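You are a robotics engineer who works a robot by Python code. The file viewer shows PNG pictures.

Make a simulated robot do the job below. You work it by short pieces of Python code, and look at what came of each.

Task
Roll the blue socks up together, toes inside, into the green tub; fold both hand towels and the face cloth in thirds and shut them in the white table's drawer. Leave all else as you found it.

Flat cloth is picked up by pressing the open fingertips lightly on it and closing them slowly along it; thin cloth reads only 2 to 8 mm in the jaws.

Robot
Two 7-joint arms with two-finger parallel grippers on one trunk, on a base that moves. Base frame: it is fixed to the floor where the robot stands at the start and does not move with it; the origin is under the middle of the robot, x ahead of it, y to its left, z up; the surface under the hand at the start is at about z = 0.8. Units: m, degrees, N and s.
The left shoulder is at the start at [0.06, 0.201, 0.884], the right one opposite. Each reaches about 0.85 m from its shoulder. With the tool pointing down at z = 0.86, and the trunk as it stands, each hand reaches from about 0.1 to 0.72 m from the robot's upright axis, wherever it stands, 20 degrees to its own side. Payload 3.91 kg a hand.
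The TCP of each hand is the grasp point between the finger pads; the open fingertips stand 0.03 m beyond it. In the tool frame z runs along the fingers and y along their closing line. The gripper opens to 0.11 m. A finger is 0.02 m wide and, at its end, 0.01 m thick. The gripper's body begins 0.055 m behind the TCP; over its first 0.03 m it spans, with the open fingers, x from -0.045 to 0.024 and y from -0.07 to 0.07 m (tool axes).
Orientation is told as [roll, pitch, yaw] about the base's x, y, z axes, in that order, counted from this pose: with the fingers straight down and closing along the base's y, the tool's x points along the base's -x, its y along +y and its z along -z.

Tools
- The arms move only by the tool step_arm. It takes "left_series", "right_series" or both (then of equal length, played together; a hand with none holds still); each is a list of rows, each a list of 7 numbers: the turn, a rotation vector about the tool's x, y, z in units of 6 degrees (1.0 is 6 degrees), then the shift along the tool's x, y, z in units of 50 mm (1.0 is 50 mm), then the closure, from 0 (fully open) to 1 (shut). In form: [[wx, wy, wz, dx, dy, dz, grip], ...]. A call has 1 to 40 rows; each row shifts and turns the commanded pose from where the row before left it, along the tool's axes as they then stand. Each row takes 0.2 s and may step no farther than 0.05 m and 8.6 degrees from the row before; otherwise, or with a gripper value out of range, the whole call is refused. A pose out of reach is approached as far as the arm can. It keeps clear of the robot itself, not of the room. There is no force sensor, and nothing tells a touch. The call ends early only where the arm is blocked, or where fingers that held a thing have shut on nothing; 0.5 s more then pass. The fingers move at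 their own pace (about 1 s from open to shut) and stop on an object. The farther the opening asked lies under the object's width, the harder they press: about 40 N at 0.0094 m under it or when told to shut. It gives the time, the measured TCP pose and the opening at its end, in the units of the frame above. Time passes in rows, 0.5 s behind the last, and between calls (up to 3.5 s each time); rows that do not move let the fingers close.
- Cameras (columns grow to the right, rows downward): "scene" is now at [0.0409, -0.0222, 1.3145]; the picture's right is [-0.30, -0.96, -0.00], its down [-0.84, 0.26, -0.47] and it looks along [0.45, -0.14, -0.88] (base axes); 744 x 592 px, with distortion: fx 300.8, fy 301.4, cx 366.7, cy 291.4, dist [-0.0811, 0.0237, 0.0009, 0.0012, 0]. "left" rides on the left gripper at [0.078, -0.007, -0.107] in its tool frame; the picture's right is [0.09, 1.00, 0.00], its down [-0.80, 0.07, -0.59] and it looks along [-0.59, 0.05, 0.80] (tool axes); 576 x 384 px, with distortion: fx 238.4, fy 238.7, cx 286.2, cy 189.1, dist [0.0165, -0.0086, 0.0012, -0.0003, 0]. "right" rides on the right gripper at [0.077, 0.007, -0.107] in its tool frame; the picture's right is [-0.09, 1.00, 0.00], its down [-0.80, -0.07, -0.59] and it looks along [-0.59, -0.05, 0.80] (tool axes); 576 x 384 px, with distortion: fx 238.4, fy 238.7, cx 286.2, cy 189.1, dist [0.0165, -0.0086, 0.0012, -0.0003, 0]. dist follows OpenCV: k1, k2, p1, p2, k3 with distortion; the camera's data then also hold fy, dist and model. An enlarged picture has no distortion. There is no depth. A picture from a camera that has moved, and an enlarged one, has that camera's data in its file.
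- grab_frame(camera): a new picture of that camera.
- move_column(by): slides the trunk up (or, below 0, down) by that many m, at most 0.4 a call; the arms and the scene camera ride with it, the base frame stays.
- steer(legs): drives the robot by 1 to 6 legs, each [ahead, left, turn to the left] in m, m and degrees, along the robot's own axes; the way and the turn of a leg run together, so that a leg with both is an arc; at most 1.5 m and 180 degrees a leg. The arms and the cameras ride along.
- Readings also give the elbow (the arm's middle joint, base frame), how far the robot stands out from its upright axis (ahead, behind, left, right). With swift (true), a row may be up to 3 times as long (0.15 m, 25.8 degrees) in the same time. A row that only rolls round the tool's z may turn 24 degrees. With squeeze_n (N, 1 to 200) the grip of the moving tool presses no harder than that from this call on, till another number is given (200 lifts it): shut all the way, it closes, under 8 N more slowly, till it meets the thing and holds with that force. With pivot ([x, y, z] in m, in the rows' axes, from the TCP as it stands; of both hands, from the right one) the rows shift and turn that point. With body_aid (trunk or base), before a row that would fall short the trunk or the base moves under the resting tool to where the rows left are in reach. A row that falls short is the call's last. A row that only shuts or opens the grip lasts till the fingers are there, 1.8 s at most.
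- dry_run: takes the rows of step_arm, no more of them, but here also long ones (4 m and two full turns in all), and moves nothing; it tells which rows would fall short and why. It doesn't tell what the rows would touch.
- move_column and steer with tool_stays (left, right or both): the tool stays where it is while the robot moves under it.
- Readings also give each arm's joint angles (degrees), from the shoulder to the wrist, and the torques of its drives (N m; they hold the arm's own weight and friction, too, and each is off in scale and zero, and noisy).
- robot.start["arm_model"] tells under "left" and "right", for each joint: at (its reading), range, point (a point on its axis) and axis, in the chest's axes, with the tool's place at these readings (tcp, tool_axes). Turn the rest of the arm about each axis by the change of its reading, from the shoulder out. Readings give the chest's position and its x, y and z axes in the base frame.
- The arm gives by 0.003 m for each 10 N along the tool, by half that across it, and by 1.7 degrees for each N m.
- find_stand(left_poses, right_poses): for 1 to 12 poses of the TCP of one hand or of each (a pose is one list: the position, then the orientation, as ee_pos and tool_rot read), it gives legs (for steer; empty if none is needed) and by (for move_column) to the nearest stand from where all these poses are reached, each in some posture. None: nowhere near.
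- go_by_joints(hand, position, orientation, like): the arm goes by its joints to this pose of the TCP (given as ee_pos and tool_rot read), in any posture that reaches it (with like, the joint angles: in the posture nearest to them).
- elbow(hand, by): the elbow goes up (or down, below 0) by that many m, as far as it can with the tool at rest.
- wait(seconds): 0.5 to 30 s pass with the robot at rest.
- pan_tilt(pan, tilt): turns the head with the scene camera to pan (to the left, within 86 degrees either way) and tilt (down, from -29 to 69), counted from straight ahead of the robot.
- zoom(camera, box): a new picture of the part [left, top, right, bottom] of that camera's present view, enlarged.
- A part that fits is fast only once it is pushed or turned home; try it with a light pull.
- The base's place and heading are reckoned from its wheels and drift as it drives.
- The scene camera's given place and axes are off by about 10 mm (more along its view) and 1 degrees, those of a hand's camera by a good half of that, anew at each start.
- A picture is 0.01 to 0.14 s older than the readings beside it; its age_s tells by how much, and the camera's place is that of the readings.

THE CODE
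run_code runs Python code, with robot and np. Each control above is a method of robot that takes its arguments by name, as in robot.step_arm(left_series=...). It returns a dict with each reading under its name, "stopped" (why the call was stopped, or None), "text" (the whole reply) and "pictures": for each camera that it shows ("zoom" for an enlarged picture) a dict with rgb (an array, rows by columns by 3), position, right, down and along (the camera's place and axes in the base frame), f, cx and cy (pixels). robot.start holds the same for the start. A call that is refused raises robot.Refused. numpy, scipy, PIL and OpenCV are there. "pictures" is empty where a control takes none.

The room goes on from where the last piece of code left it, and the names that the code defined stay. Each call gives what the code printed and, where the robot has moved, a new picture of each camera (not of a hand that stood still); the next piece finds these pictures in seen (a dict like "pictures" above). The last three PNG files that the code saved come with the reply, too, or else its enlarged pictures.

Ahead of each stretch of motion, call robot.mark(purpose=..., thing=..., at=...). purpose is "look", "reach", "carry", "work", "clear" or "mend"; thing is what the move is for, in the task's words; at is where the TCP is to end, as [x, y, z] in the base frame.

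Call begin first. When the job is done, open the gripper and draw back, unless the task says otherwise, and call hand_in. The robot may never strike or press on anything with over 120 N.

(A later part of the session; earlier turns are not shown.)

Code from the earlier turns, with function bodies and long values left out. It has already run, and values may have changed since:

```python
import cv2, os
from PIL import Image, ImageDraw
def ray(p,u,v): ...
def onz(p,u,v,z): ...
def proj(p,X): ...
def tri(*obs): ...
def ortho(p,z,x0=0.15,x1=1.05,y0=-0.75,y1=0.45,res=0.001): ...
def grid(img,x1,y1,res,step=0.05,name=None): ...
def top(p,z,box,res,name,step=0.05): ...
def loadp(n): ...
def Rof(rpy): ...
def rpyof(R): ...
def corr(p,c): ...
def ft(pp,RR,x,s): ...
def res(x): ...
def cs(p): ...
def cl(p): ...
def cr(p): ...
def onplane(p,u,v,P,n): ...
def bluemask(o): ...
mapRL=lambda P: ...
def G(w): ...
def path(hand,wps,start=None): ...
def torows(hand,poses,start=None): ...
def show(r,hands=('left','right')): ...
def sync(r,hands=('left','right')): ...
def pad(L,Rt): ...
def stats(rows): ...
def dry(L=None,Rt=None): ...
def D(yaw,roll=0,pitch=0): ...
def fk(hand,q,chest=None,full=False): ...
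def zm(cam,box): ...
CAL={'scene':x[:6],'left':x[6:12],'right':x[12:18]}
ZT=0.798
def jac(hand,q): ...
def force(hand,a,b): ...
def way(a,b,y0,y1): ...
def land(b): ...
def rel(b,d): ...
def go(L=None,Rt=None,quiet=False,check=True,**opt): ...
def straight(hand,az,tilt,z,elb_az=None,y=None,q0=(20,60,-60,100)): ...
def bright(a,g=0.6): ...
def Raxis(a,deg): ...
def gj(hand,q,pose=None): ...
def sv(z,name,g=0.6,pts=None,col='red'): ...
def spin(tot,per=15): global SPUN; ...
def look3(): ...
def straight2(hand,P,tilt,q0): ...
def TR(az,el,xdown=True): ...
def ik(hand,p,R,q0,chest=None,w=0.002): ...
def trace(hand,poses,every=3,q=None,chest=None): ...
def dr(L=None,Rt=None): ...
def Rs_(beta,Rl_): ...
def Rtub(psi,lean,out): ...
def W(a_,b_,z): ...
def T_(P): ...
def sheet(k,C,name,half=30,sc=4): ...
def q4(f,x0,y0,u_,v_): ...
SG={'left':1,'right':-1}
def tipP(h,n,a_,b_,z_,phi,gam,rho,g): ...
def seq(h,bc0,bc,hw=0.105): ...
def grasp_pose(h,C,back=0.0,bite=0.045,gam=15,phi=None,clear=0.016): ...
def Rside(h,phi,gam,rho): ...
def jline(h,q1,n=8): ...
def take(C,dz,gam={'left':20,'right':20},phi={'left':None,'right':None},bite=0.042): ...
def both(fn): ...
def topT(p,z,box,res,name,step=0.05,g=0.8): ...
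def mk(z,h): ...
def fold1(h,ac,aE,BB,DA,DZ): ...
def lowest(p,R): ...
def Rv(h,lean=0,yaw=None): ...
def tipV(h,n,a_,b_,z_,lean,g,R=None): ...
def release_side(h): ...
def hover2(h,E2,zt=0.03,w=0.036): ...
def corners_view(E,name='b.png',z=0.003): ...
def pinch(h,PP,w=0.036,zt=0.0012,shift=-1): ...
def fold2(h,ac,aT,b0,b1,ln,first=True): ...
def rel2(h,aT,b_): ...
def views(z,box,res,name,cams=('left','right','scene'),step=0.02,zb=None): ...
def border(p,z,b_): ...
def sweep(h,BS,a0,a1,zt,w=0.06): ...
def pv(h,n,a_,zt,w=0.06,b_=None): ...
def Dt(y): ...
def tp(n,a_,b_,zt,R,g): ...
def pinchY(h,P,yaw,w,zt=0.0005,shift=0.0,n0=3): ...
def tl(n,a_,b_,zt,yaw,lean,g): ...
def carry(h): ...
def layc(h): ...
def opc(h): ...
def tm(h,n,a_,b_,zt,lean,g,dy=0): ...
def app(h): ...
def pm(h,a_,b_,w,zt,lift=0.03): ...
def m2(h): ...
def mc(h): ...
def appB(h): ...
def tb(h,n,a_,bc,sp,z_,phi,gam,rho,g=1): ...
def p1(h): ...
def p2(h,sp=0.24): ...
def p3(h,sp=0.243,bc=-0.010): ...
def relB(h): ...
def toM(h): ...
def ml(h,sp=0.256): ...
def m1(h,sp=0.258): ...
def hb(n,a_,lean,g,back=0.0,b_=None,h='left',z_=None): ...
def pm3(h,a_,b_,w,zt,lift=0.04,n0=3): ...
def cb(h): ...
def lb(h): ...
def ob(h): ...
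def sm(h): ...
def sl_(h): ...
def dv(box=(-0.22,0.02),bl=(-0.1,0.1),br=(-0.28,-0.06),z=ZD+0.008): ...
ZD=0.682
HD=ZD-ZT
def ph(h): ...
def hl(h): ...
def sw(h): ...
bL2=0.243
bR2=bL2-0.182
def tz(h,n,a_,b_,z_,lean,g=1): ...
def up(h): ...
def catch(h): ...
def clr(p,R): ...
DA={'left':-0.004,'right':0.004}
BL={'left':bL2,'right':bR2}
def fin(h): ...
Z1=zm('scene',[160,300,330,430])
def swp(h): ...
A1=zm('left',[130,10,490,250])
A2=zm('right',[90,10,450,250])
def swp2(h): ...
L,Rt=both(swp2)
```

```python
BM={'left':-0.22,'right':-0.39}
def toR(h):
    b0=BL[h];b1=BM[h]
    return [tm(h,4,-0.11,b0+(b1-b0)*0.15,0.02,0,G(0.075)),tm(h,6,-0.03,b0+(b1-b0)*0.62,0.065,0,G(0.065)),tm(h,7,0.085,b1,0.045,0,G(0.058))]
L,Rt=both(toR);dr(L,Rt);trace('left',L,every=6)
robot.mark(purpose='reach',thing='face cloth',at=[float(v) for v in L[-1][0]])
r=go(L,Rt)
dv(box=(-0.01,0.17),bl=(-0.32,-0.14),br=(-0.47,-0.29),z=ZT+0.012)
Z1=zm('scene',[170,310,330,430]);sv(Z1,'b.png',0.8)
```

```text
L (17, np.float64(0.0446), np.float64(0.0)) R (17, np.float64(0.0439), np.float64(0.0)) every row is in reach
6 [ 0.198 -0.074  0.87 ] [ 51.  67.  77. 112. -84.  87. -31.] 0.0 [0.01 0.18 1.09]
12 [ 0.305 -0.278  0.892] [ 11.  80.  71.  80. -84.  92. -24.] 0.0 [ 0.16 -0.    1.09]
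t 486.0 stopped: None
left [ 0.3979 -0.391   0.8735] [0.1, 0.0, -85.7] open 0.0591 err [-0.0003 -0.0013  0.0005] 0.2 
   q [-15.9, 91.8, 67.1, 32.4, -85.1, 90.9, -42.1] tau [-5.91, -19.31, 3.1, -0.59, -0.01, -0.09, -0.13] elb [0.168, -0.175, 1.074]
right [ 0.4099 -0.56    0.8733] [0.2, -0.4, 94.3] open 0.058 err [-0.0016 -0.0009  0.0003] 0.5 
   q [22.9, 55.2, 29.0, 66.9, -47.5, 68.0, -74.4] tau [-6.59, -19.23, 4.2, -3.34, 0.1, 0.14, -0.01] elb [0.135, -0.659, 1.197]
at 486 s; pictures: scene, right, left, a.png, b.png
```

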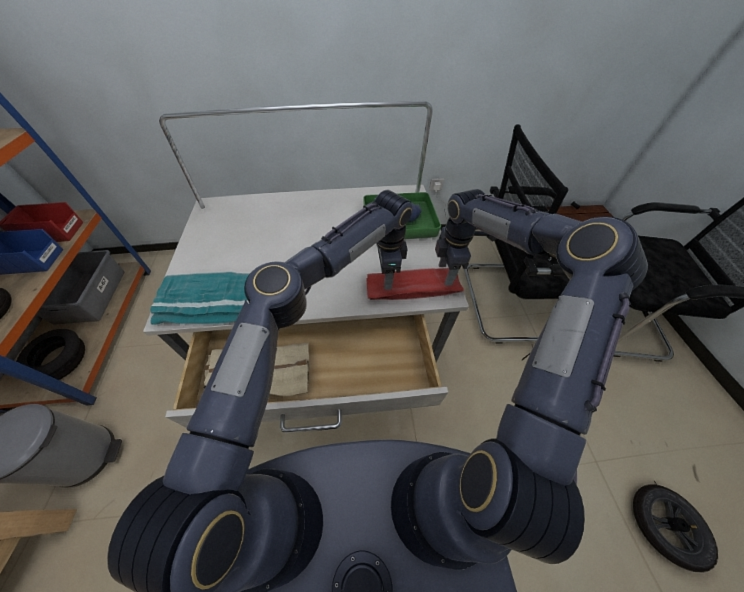

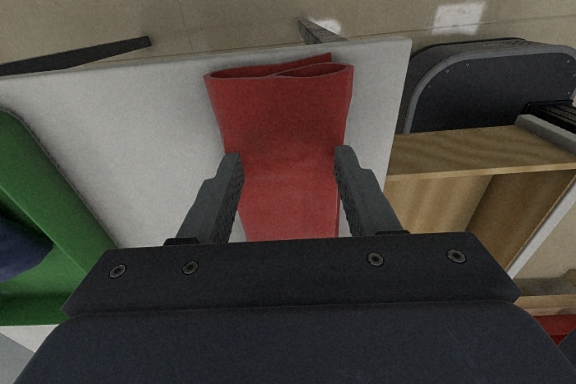

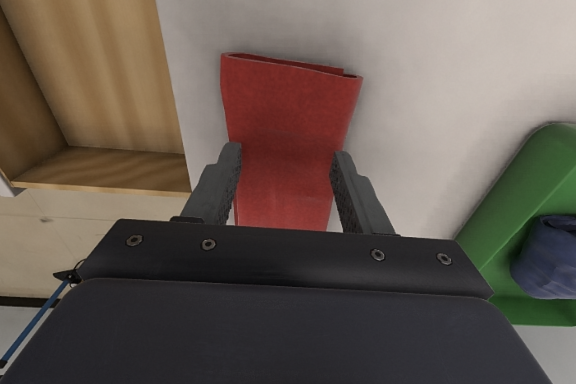

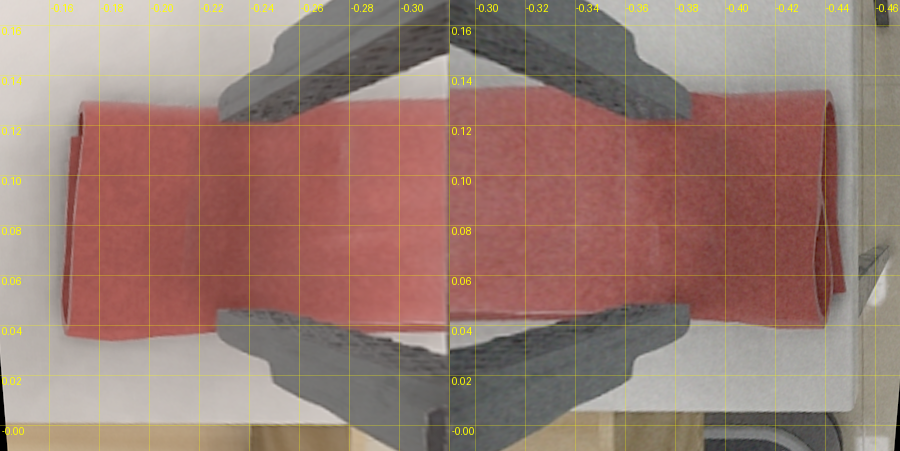

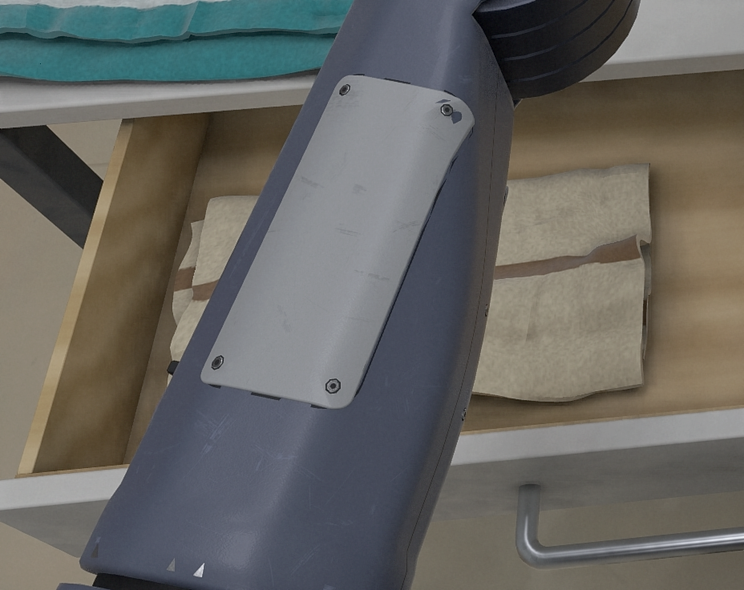

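```python
AP={'left':0.081,'right':0.087}
L,Rt=both(lambda h:pm3(h,AP[h],BM[h],0.052,0.0055,lift=0.045))
robot.mark(purpose='reach',thing='face cloth',at=[float(v) for v in W(0.081,-0.22,ZT+0.036)])
r=go(L,Rt)
A1=zm('left',[170,20,410,200]);A2=zm('right',[170,20,410,200])
Image.fromarray(np.hstack([bright(A1['rgb'],0.7),bright(A2['rgb'],0.6)])).save('a.png')
Z1=zm('scene',[350,250,480,330]);sv(Z1,'b.png',0.7)
```

```text
t 491.5 stopped: None
left [ 0.3894 -0.3918  0.874 ] [0.2, -0.2, -85.4] open 0.0084 err [-0.0008 -0.0015  0.001 ] 0.3 
   q [-14.1, 91.5, 68.3, 37.0, -86.3, 91.0, -39.1] tau [-5.21, -18.81, 2.96, -0.7, -0.26, 0.2, -0.18] elb [0.17, -0.165, 1.074]
right [ 0.408  -0.5596  0.8732] [0.1, -0.4, 94.4] open 0.0126 err [-0.0015 -0.0003  0.0002] 0.4 
   q [23.5, 55.1, 29.9, 67.6, -48.3, 67.9, -73.9] tau [-5.62, -18.74, 3.52, -3.91, -0.28, 0.21, -0.11] elb [0.134, -0.662, 1.197]
at 492 s; pictures: scene, right, left, a.png, b.png
```

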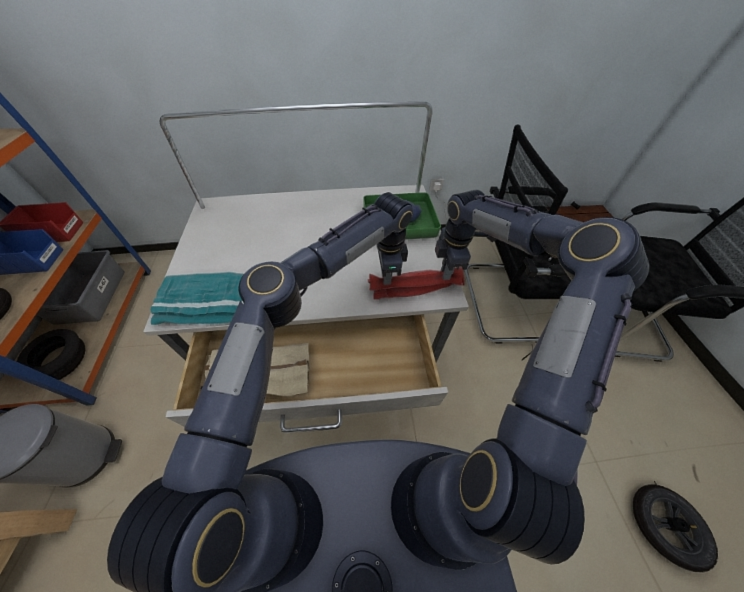

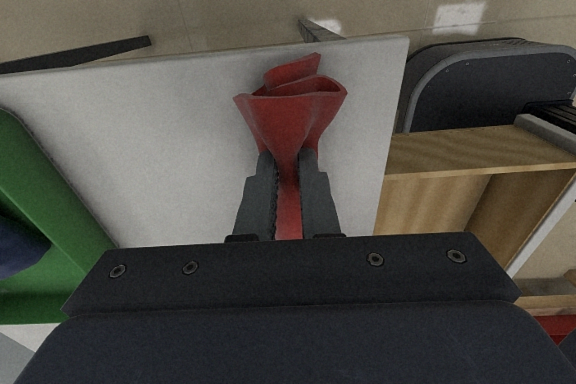

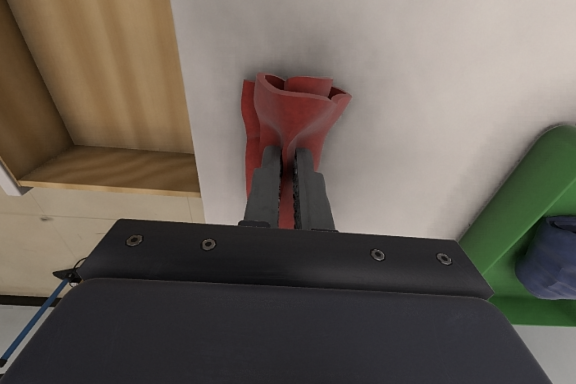

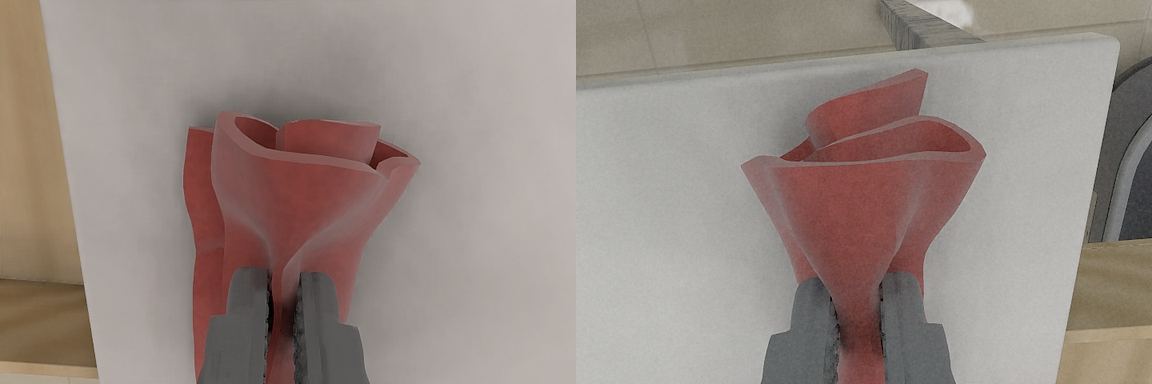

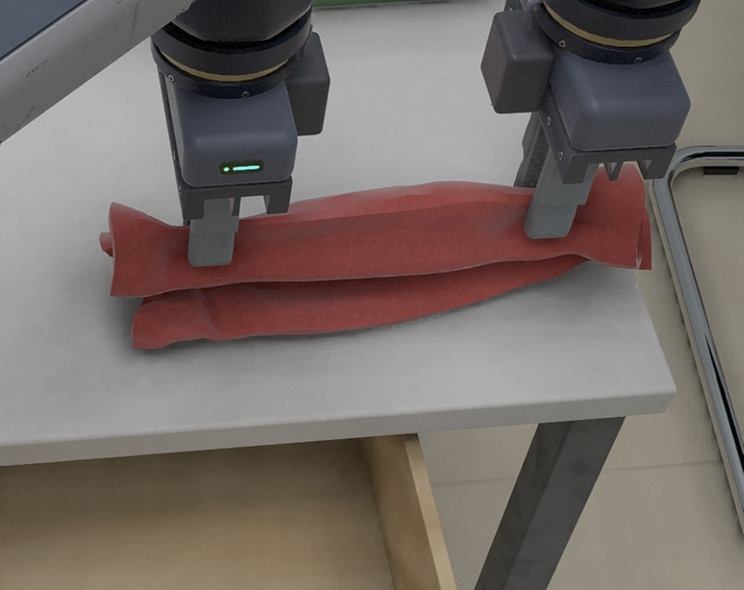

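```python
SH=0.147;BL={h:BM[h]+SH+SG[h]*0.001 for h in BM}
def cr(h):
    b0=BM[h];b1=BL[h]
    return [tm(h,4,0.06,b0+SH*0.1,0.105,0,1),tm(h,4,-0.04,b0+SH*0.6,0.105,2,1),tm(h,6,-0.175,b1,HD+0.125,3,1),tm(h,2,-0.165,b1,HD+0.10,3,1),tm(h,3,-0.12,b1,HD+0.068,2,1),tm(h,4,-0.073,b1,HD+0.042,0,1)]
L,Rt=both(cr);dr(L,Rt)
robot.mark(purpose='carry',thing='face cloth',at=[float(v) for v in W(-0.075,BL['left'],ZD+0.04)])
r=go(L,Rt)
A1=zm('left',[170,20,410,200]);A2=zm('right',[170,20,410,200])
Image.fromarray(np.hstack([bright(A1['rgb'],0.6),bright(A2['rgb'],0.55)])).save('a.png')
Z1=zm('scene',[300,310,450,420]);sv(Z1,'b.png',0.7)
```

```text
L (23, np.float64(0.0383), np.float64(0.5)) R (23, np.float64(0.0378), np.float64(0.5)) every row is in reach
t 496.8 stopped: None
left [ 0.2275 -0.2559  0.7541] [0.1, -0.2, -85.4] open 0.0084 err [-0.0016 -0.0014  0.0001] 0.2 
   q [21.8, 86.8, 58.0, 98.7, -96.6, 77.2, -11.4] tau [-3.74, -14.12, 5.01, 0.44, -0.23, 0.42, -0.18] elb [0.14, 0.038, 1.028]
right [ 0.2411 -0.4252  0.7545] [-0.2, -0.5, 94.3] open 0.0126 err [-0.0015  0.0008  0.0005] 0.6 
   q [12.7, 58.1, 20.1, 106.2, -69.4, 39.5, -28.2] tau [-4.69, -15.94, 2.79, -1.09, -0.08, 0.68, -0.09] elb [0.156, -0.61, 1.2]
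at 497 s; pictures: scene, right, left, a.png, b.png
```

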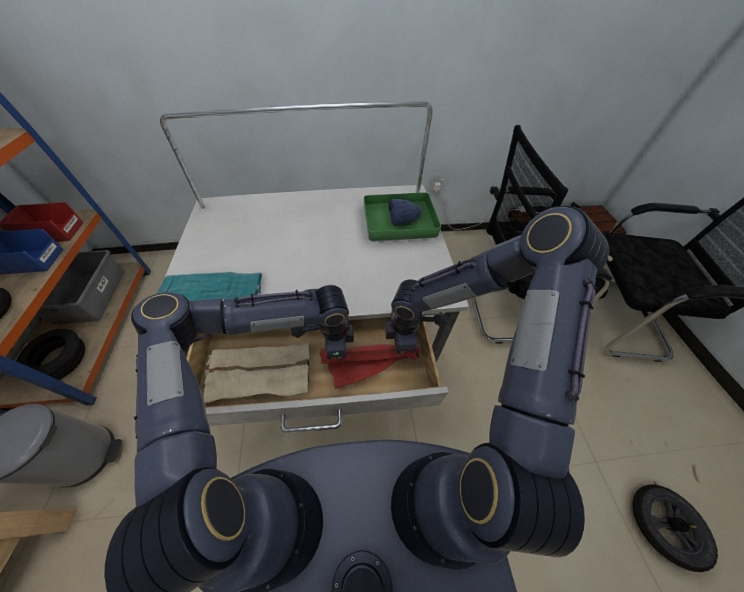

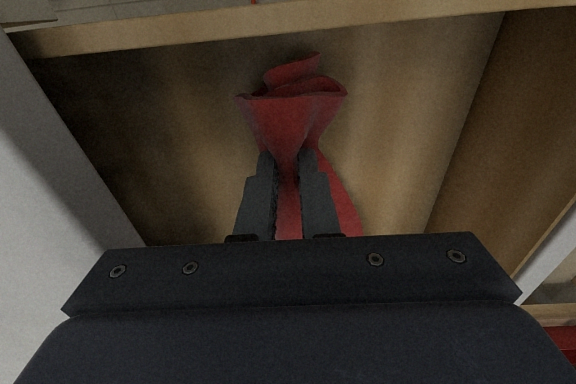

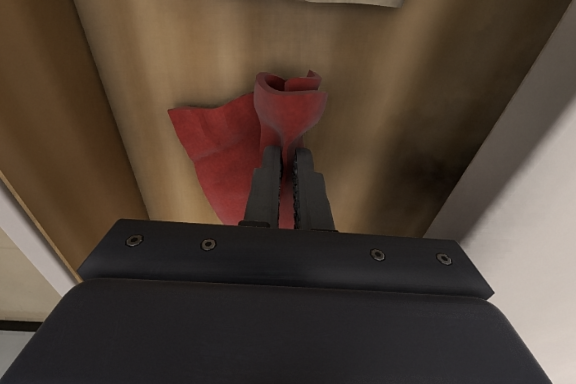

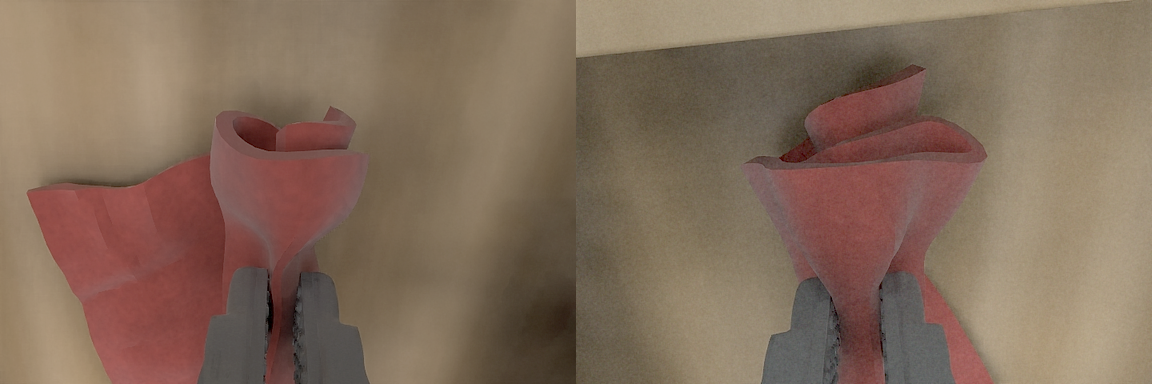

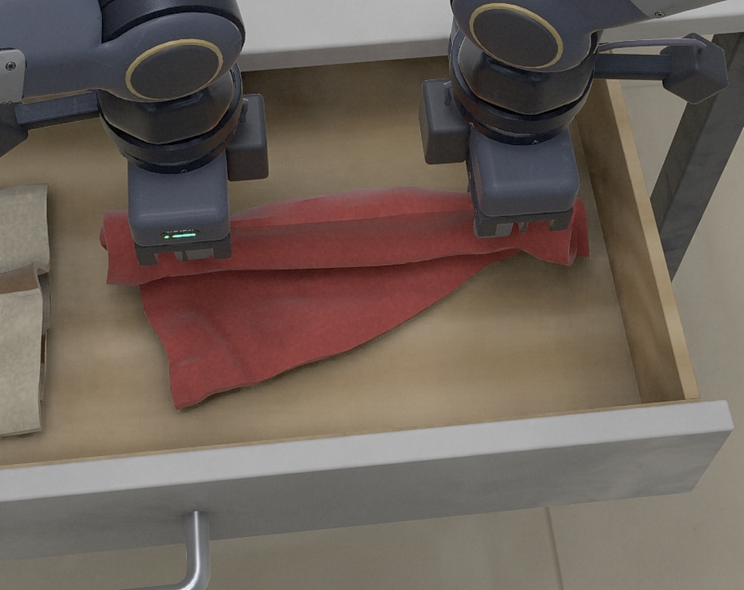

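```python
L=path('left',[tm('left',3,-0.10,BL['left'],HD+0.038,0,1),tm('left',3,-0.108,BL['left'],HD+0.017,0,1)])
Rt=path('right',[tm('right',3,-0.10,BL['right'],HD+0.04,0,1),tm('right',3,-0.104,BL['right'],HD+0.017,0,1)])
robot.mark(purpose='work',thing='face cloth',at=[float(v) for v in L[-1][0]])
r=go(L,Rt)
A1=zm('left',[170,20,410,200]);A2=zm('right',[170,20,410,200])
Image.fromarray(np.hstack([bright(A1['rgb'],0.6),bright(A2['rgb'],0.55)])).save('a.png')
Z1=zm('scene',[300,310,450,420]);sv(Z1,'b.png',0.7)
```

```text
t 498.7 stopped: None
left [ 0.1926 -0.2583  0.7305] [0.3, -0.3, -85.4] open 0.0084 err [-0.0016 -0.001   0.0015] 0.4 
   q [23.1, 88.9, 54.7, 104.2, -101.4, 75.3, -5.2] tau [-2.62, -12.14, 3.94, 0.96, 0.06, 0.55, -0.19] elb [0.137, 0.04, 1.014]
right [ 0.2097 -0.4261  0.7321] [-0.3, -0.4, 94.5] open 0.0126 err [-0.002   0.0023  0.0031] 0.5 
   q [10.5, 59.7, 15.4, 111.2, -76.9, 33.9, -19.0] tau [-3.39, -12.3, 0.15, -0.39, -0.15, 0.86, -0.04] elb [0.162, -0.598, 1.196]
at 499 s; pictures: scene, right, left, a.png, b.png
```

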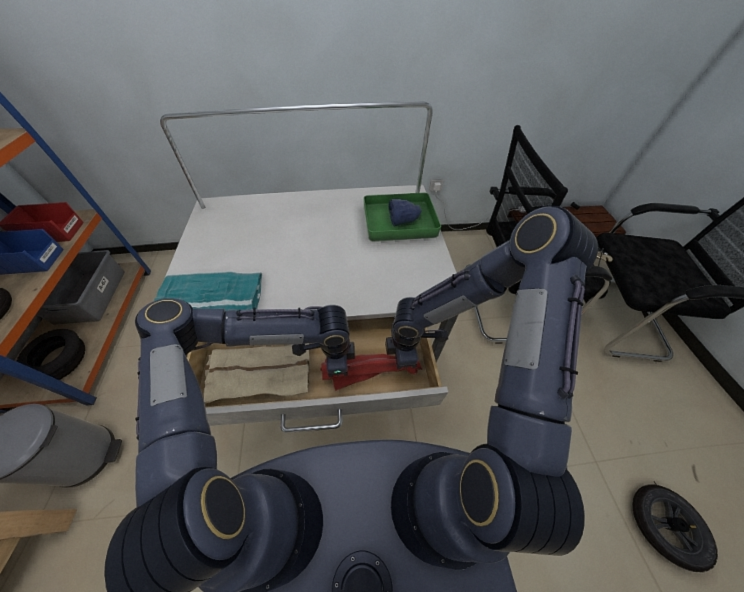

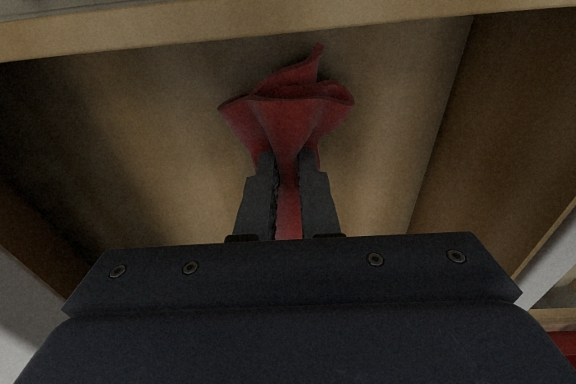

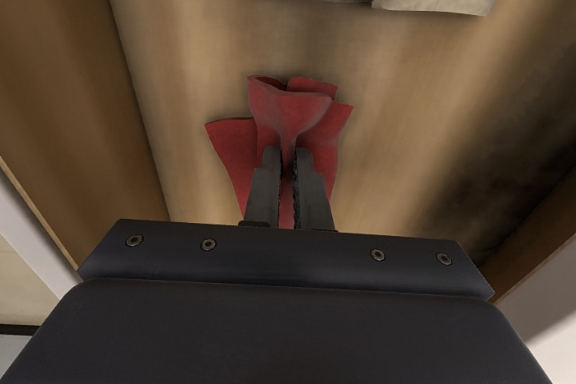

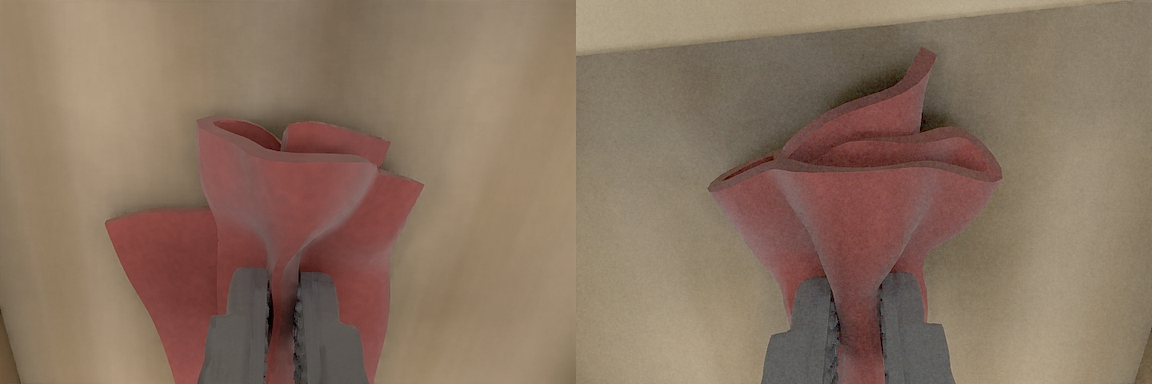

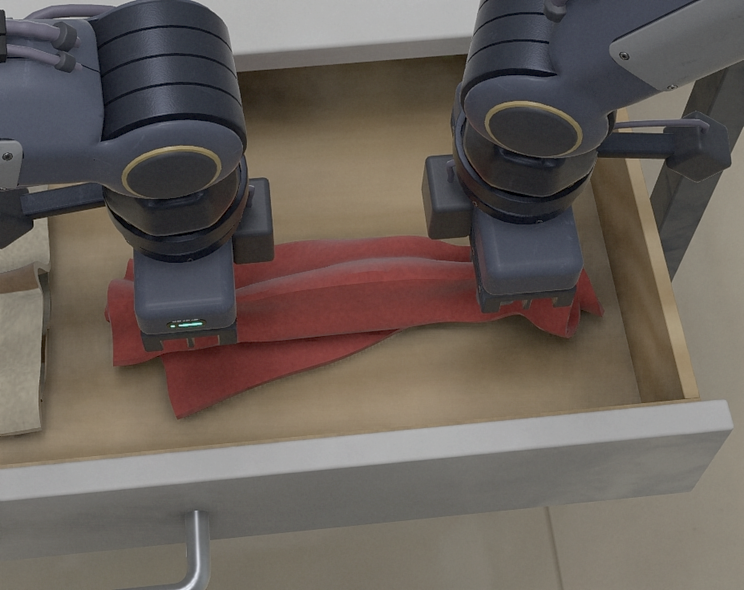

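```python
A0={'left':-0.108,'right':-0.104}
def swr(h):
    b=BL[h];a0=A0[h]
    return [tm(h,1,a0,b,HD+0.012,0,G(0.016)),tm(h,2,a0-0.002,b,HD+0.008,0,G(0.032)),tm(h,4,a0-0.005,b,HD+0.006,0,G(0.058)),tm(h,1,a0-0.005,b,HD+0.0065,0,G(0.058))]
L,Rt=both(swr)
r=go(L,Rt)
A1=zm('left',[150,20,430,207]);A2=zm('right',[150,20,430,207])
Image.fromarray(np.hstack([bright(A1['rgb'],0.6),bright(A2['rgb'],0.55)])).save('b.png')
dv(box=(-0.2,-0.03),bl=(-0.17,0.01),br=(-0.33,-0.15))
```

```text
t 500.3 stopped: None
left [ 0.1885 -0.2576  0.7209] [0.4, -0.1, -85.4] open 0.0577 err [-0.0007  0.      0.0024] 0.4 
   q [23.6, 90.2, 53.9, 104.4, -103.1, 75.1, -4.6] tau [-3.2, -11.14, 3.56, 1.54, 0.09, 0.03, -0.12] elb [0.136, 0.04, 1.006]
right [ 0.2059 -0.4284  0.7203] [-0.5, -0.1, 94.6] open 0.058 err [-0.0008  0.0004  0.0018] 0.5 
   q [9.9, 61.1, 13.5, 111.3, -80.1, 32.2, -16.0] tau [-4.63, -13.22, 1.95, 0.2, -0.03, 0.05, -0.02] elb [0.167, -0.593, 1.19]
at 500 s; pictures: scene, right, left, b.png, a.png
```

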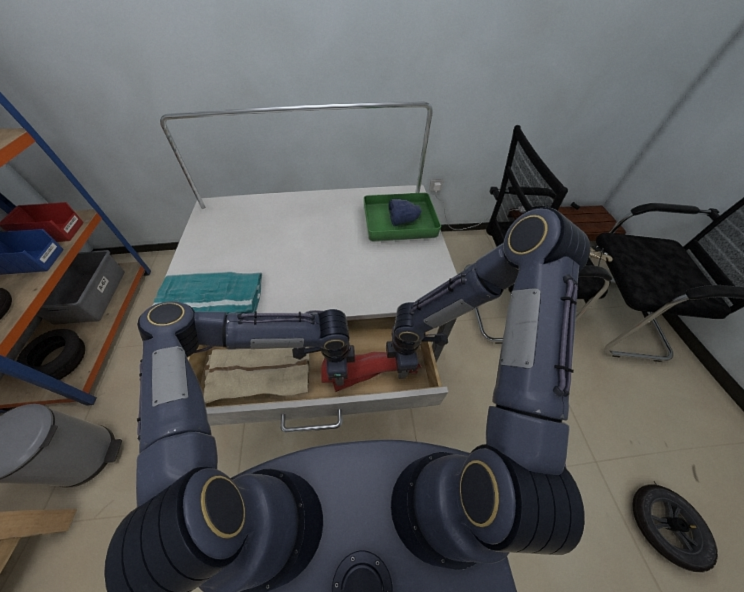

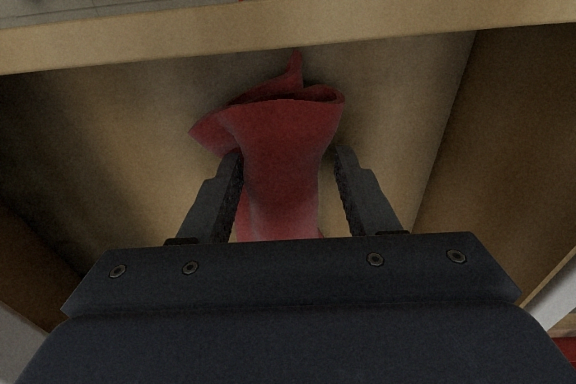

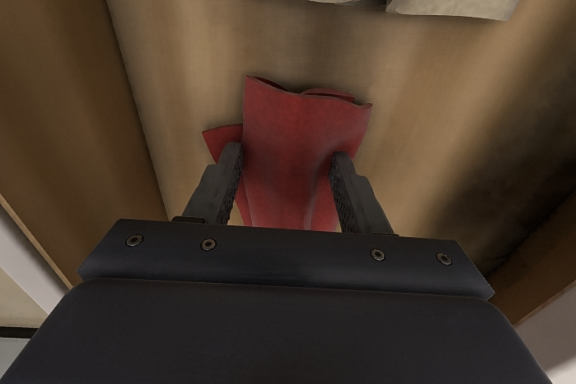

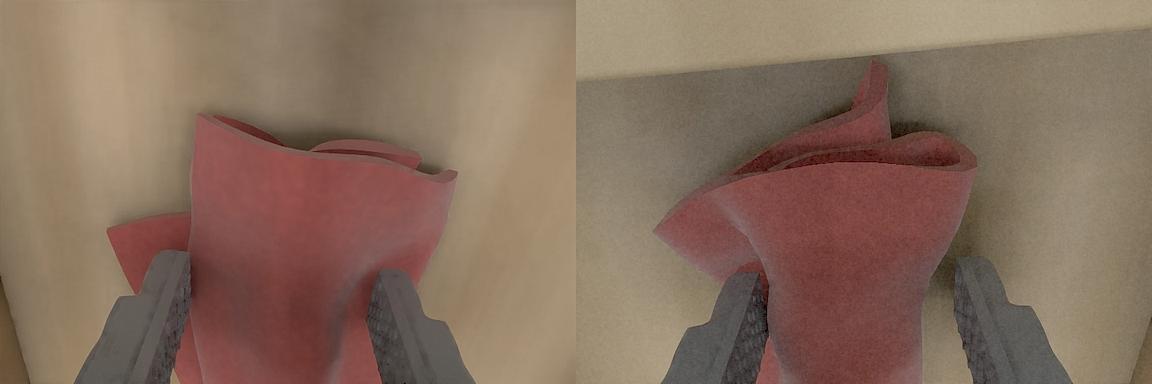

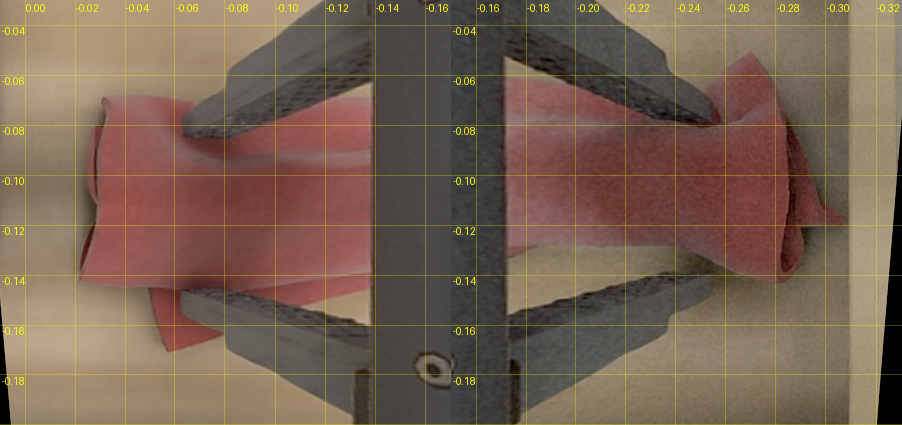

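```python
def st(h):
    b=BL[h]
    return [tm(h,1,-0.112,b,HD+0.005,0,G(0.062)),tm(h,7,-0.073,b,HD+0.005,0,G(0.108)),tm(h,1,-0.073,b,HD+0.0055,0,G(0.108))]
L,Rt=both(st)
robot.mark(purpose='work',thing='face cloth',at=[float(v) for v in L[-1][0]])
r=go(L,Rt)
A1=zm('left',[170,20,450,207]);A2=zm('right',[110,20,390,207])
Image.fromarray(np.hstack([bright(A1['rgb'],0.6),bright(A2['rgb'],0.55)])).save('b.png')
dv(box=(-0.16,0.03),bl=(-0.17,0.01),br=(-0.33,-0.15))
Z1=zm('scene',[300,300,450,410]);sv(Z1,'c.png',0.7)
```

```text
t 502.2 stopped: None
left [ 0.2272 -0.2551  0.7198] [0.4, 0.3, -85.4] open 0.1081 err [-0.0019 -0.0006  0.0023] 0.5 
   q [22.2, 90.3, 55.1, 96.6, -100.4, 75.2, -11.5] tau [-3.28, -12.4, 4.11, 0.24, -0.17, -0.14, -0.16] elb [0.14, 0.033, 1.0071]
right [ 0.2411 -0.4255  0.72  ] [-0.3, 0.0, 94.6] open 0.1078 err [-0.0015  0.0005  0.0025] 0.3 
   q [12.3, 63.1, 17.4, 103.9, -73.8, 37.1, -25.5] tau [-4.65, -13.35, 2.93, -1.07, 0.03, 0.0, -0.13] elb [0.17, -0.6021, 1.174]
at 502 s; pictures: scene, right, left, b.png, a.png, c.png
```

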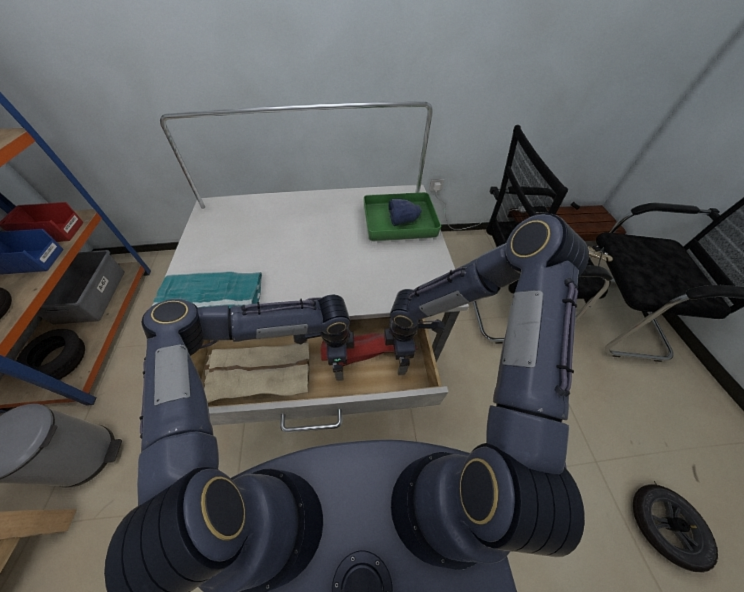

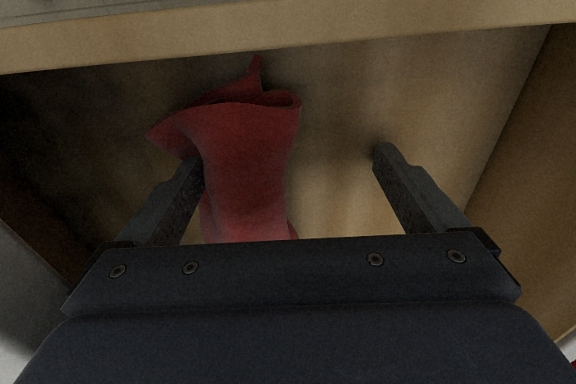

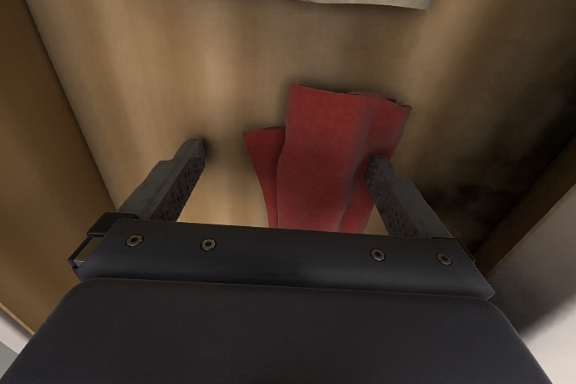

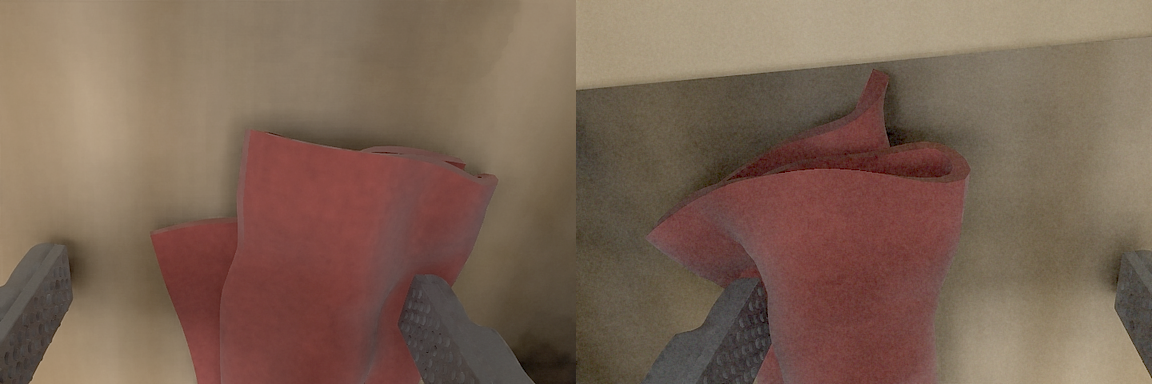

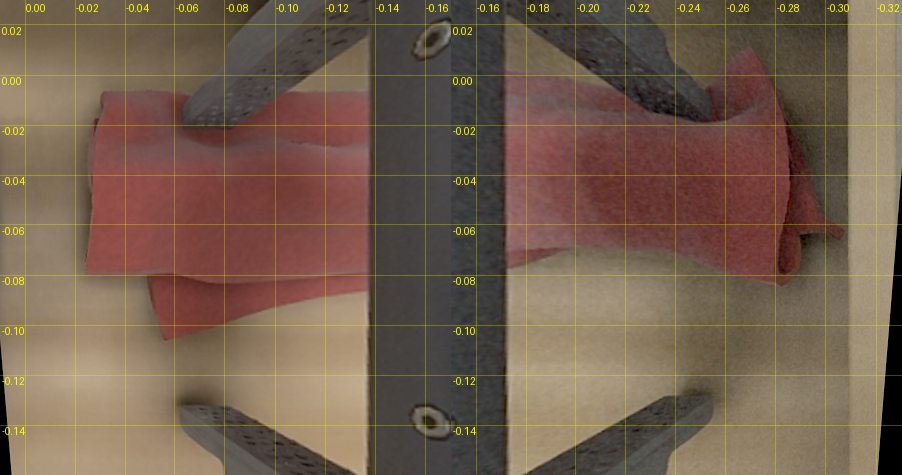

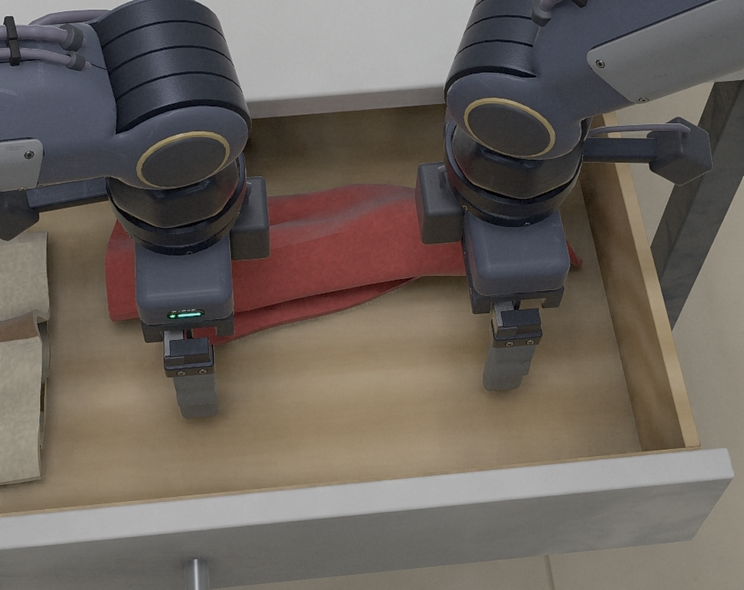

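```python
ps=robot.grab_frame(camera='scene')['pictures']['scene']
sv(ps,'s.png',0.8)
pl=robot.grab_frame(camera='left')['pictures']['left'];pr=robot.grab_frame(camera='right')['pictures']['right']
Image.fromarray(np.vstack([cv2.resize(bright(pl['rgb'],0.7),None,fx=1.6,fy=1.6),cv2.resize(bright(pr['rgb'],0.7),None,fx=1.6,fy=1.6)])).save('h.png')
print(proj(corr(ps,CAL['scene']),np.array([W(-0.2,0.317,ZD),W(0.0,-0.317,ZD),W(0.1,0.3,ZT)])))
```

```text
[[193.4859 414.9735]
 [417.4139 330.7086]
 [205.7586 296.5516]]
at 502 s; pictures: s.png, h.png
```

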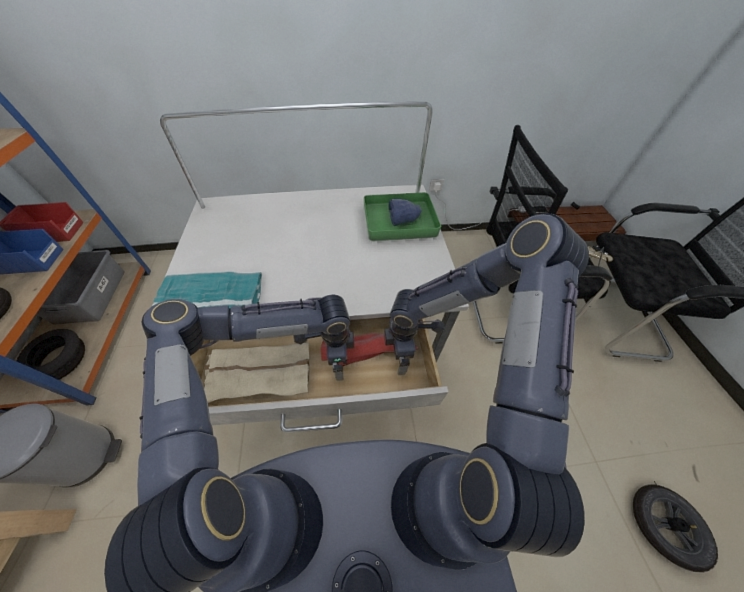

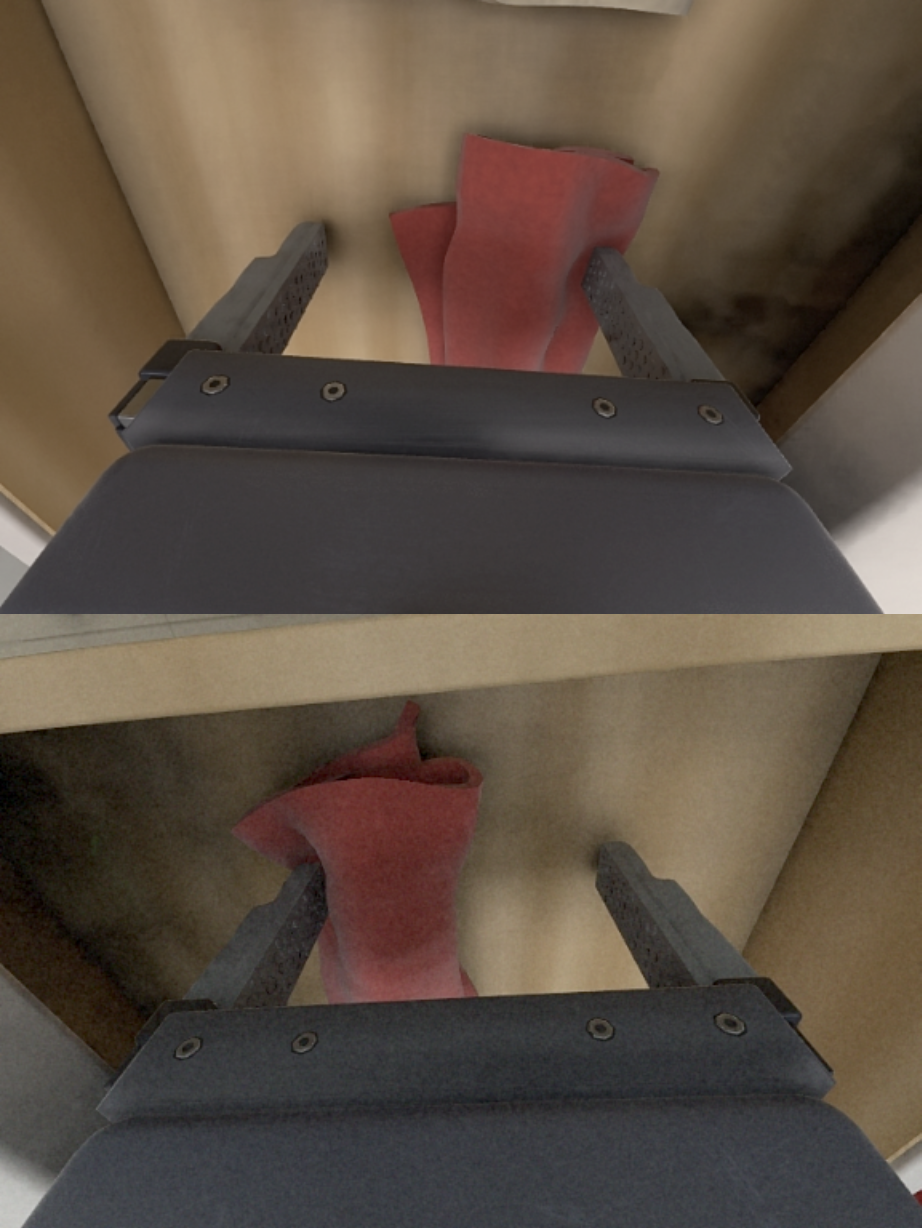

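```python
zl=zm('left',[220,60,440,230]);zr=zm('right',[130,40,330,200]);zs=zm('scene',[300,310,430,400])
sv(zl,'l.png',0.6);sv(zr,'r.png',0.55);sv(zs,'s.png',0.6);print(zl['rgb'].shape,zr['rgb'].shape,zs['rgb'].shape)
```

```text
(384, 576, 3) (384, 576, 3) (590, 744, 3)
at 502 s; pictures: l.png, r.png, s.png
```

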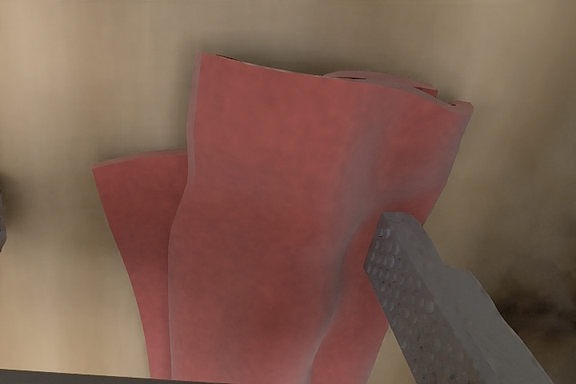

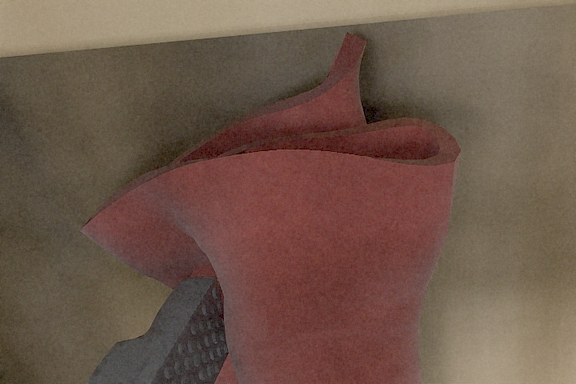

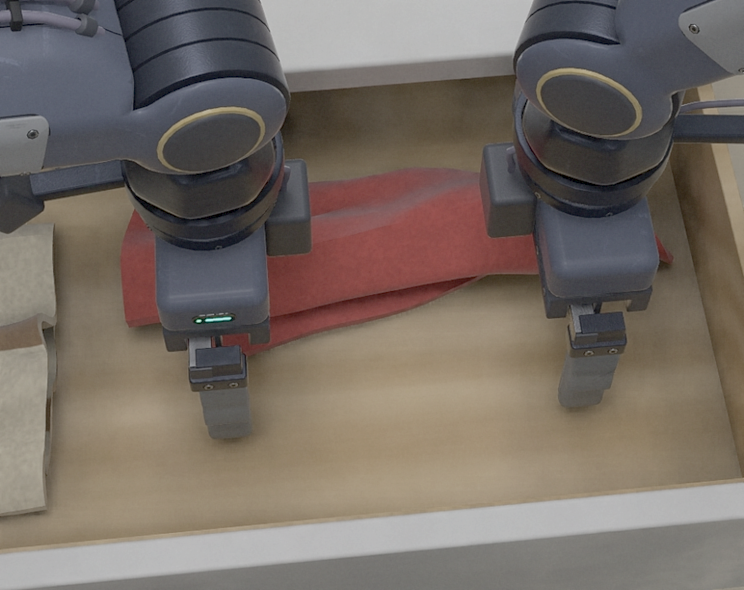

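```python
X,e=tri((zl,201,53),(zs,128,325));print('left crease corner',T_(X)-[0,0,ZD],e)
X,e=tri((zl,470,104),(zs,133,208));print('left far corner',T_(X)-[0,0,ZD],e)
X,e=tri((zr,355,35),(zs,672,263));print('right bottom corner',T_(X)-[0,0,ZD],e)
# crease line in the scene against silhouettes in hand cams
for h_ in (0.005,0.01,0.015,0.02,0.025,0.03):
    print(h_,[ (T_(onz(zs,u,v,ZD+h_))[:2]).round(3).tolist() for u,v in [(130,325),(272,316),(400,288),(480,275),(538,272)]])
    print('    L',[ (T_(onz(zl,u,v,ZD+h_))[:2]).round(3).tolist() for u,v in [(201,53),(188,180),(170,260),(170,380)]],' R',[ (T_(onz(zr,u,v,ZD+h_))[:2]).round(3).tolist() for u,v in [(460,155),(445,230),(420,310),(420,380)]])
print(T_(zl['position']),T_(zr['position']),T_(zs['position']))
```

```text
left crease corner [-0.0778 -0.0241  0.0099] [0.001, 0.001]
left far corner [-0.013  -0.0283  0.0144] [0.0009, 0.0009]
right bottom corner [-0.0629 -0.3058 -0.0016] [0.0001, 0.0001]
0.005 [[-0.075, -0.025], [-0.077, -0.097], [-0.067, -0.163], [-0.064, -0.204], [-0.065, -0.234]]
    L [[-0.078, -0.024], [-0.079, -0.058], [-0.082, -0.086], [-0.079, -0.139]]  R [[-0.084, -0.28], [-0.08, -0.262], [-0.072, -0.239], [-0.07, -0.214]]
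0.01 [[-0.077, -0.026], [-0.079, -0.097], [-0.07, -0.162], [-0.066, -0.204], [-0.067, -0.234]]
    L [[-0.078, -0.023], [-0.079, -0.056], [-0.082, -0.083], [-0.079, -0.134]]  R [[-0.084, -0.282], [-0.08, -0.264], [-0.072, -0.242], [-0.07, -0.218]]
0.015 [[-0.08, -0.026], [-0.081, -0.097], [-0.072, -0.162], [-0.069, -0.203], [-0.07, -0.233]]
    L [[-0.079, -0.022], [-0.079, -0.054], [-0.082, -0.079], [-0.079, -0.128]]  R [[-0.084, -0.283], [-0.08, -0.266], [-0.072, -0.245], [-0.071, -0.222]]
0.02 [[-0.082, -0.027], [-0.084, -0.097], [-0.074, -0.162], [-0.071, -0.203], [-0.072, -0.232]]
    L [[-0.079, -0.021], [-0.079, -0.052], [-0.082, -0.076], [-0.079, -0.123]]  R [[-0.084, -0.285], [-0.08, -0.269], [-0.073, -0.248], [-0.071, -0.226]]
0.025 [[-0.084, -0.027], [-0.086, -0.097], [-0.077, -0.161], [-0.073, -0.202], [-0.074, -0.231]]
    L [[-0.079, -0.02], [-0.079, -0.049], [-0.082, -0.073], [-0.079, -0.118]]  R [[-0.084, -0.286], [-0.08, -0.271], [-0.073, -0.251], [-0.071, -0.23]]
0.03 [[-0.087, -0.028], [-0.088, -0.097], [-0.079, -0.161], [-0.076, -0.201], [-0.077, -0.231]]
    L [[-0.079, -0.019], [-0.079, -0.047], [-0.082, -0.07], [-0.08, -0.113]]  R [[-0.084, -0.288], [-0.08, -0.273], [-0.073, -0.254], [-0.072, -0.234]]
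[-0.0837  0.0063  0.83  ] [-0.0807 -0.3217  0.8228] [-0.4464 -0.1094  1.4876]
at 502 s; pictures: none, as the robot has not moved
```

```python
def nt(h,n,a_,b_,z_,lean,w,g=None):
    l=np.radians(lean);return tm(h,n,a_+w/2*np.cos(l),b_,HD+z_+w/2*np.sin(l),lean,G(w) if g is None else g)
BR={'left':-0.042,'right':-0.266}
cur={'left':-0.072,'right':-0.244}
def f(h): return [tm(h,3,-0.074,cur[h],HD+0.04,0,G(0.1)),nt(h,7,-0.098,BR[h],0.026,30,0.04)]
L,Rt=both(f)
print([clr(p,R) for p,R,g in L])
robot.mark(purpose='mend',thing='face cloth',at=[float(x) for x in L[-1][0]])
r=go(L,Rt)
zl=zm('left',[190,50,410,220]);zr=zm('right',[160,50,380,220]);zs=zm('scene',[300,310,430,400])
sv(zl,'l.png',0.6);sv(zr,'r.png',0.55);sv(zs,'s.png',0.6)
```

```text
[np.float64(0.068), np.float64(0.073), np.float64(0.075), np.float64(0.068), np.float64(0.061), np.float64(0.053), np.float64(0.045), np.float64(0.037), np.float64(0.027), np.float64(0.016)]
t 505.3 stopped: None
left [ 0.2032 -0.2283  0.7441] [29.9, 0.1, -85.4] open 0.04 err [-0.0009 -0.0019  0.0001] 0.2 
   q [25.1, 86.0, 45.7, 121.3, -138.5, 78.5, 19.0] tau [-3.9, -11.13, 4.61, 1.69, -0.66, 0.22, -0.11] elb [0.131, 0.056, 1.027]
right [ 0.221  -0.4501  0.7441] [-29.9, -0.2, 94.4] open 0.0403 err [-0.0007 -0.0004  0.0001] 0.2 
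   q [19.8, 61.0, 17.2, 127.9, -148.5, 49.0, 39.0] tau [-4.28, -13.57, 2.96, 1.1, -0.37, 0.33, -0.11] elb [0.157, -0.64, 1.173]
at 505 s; pictures: scene, right, left, l.png, r.png, s.png
```

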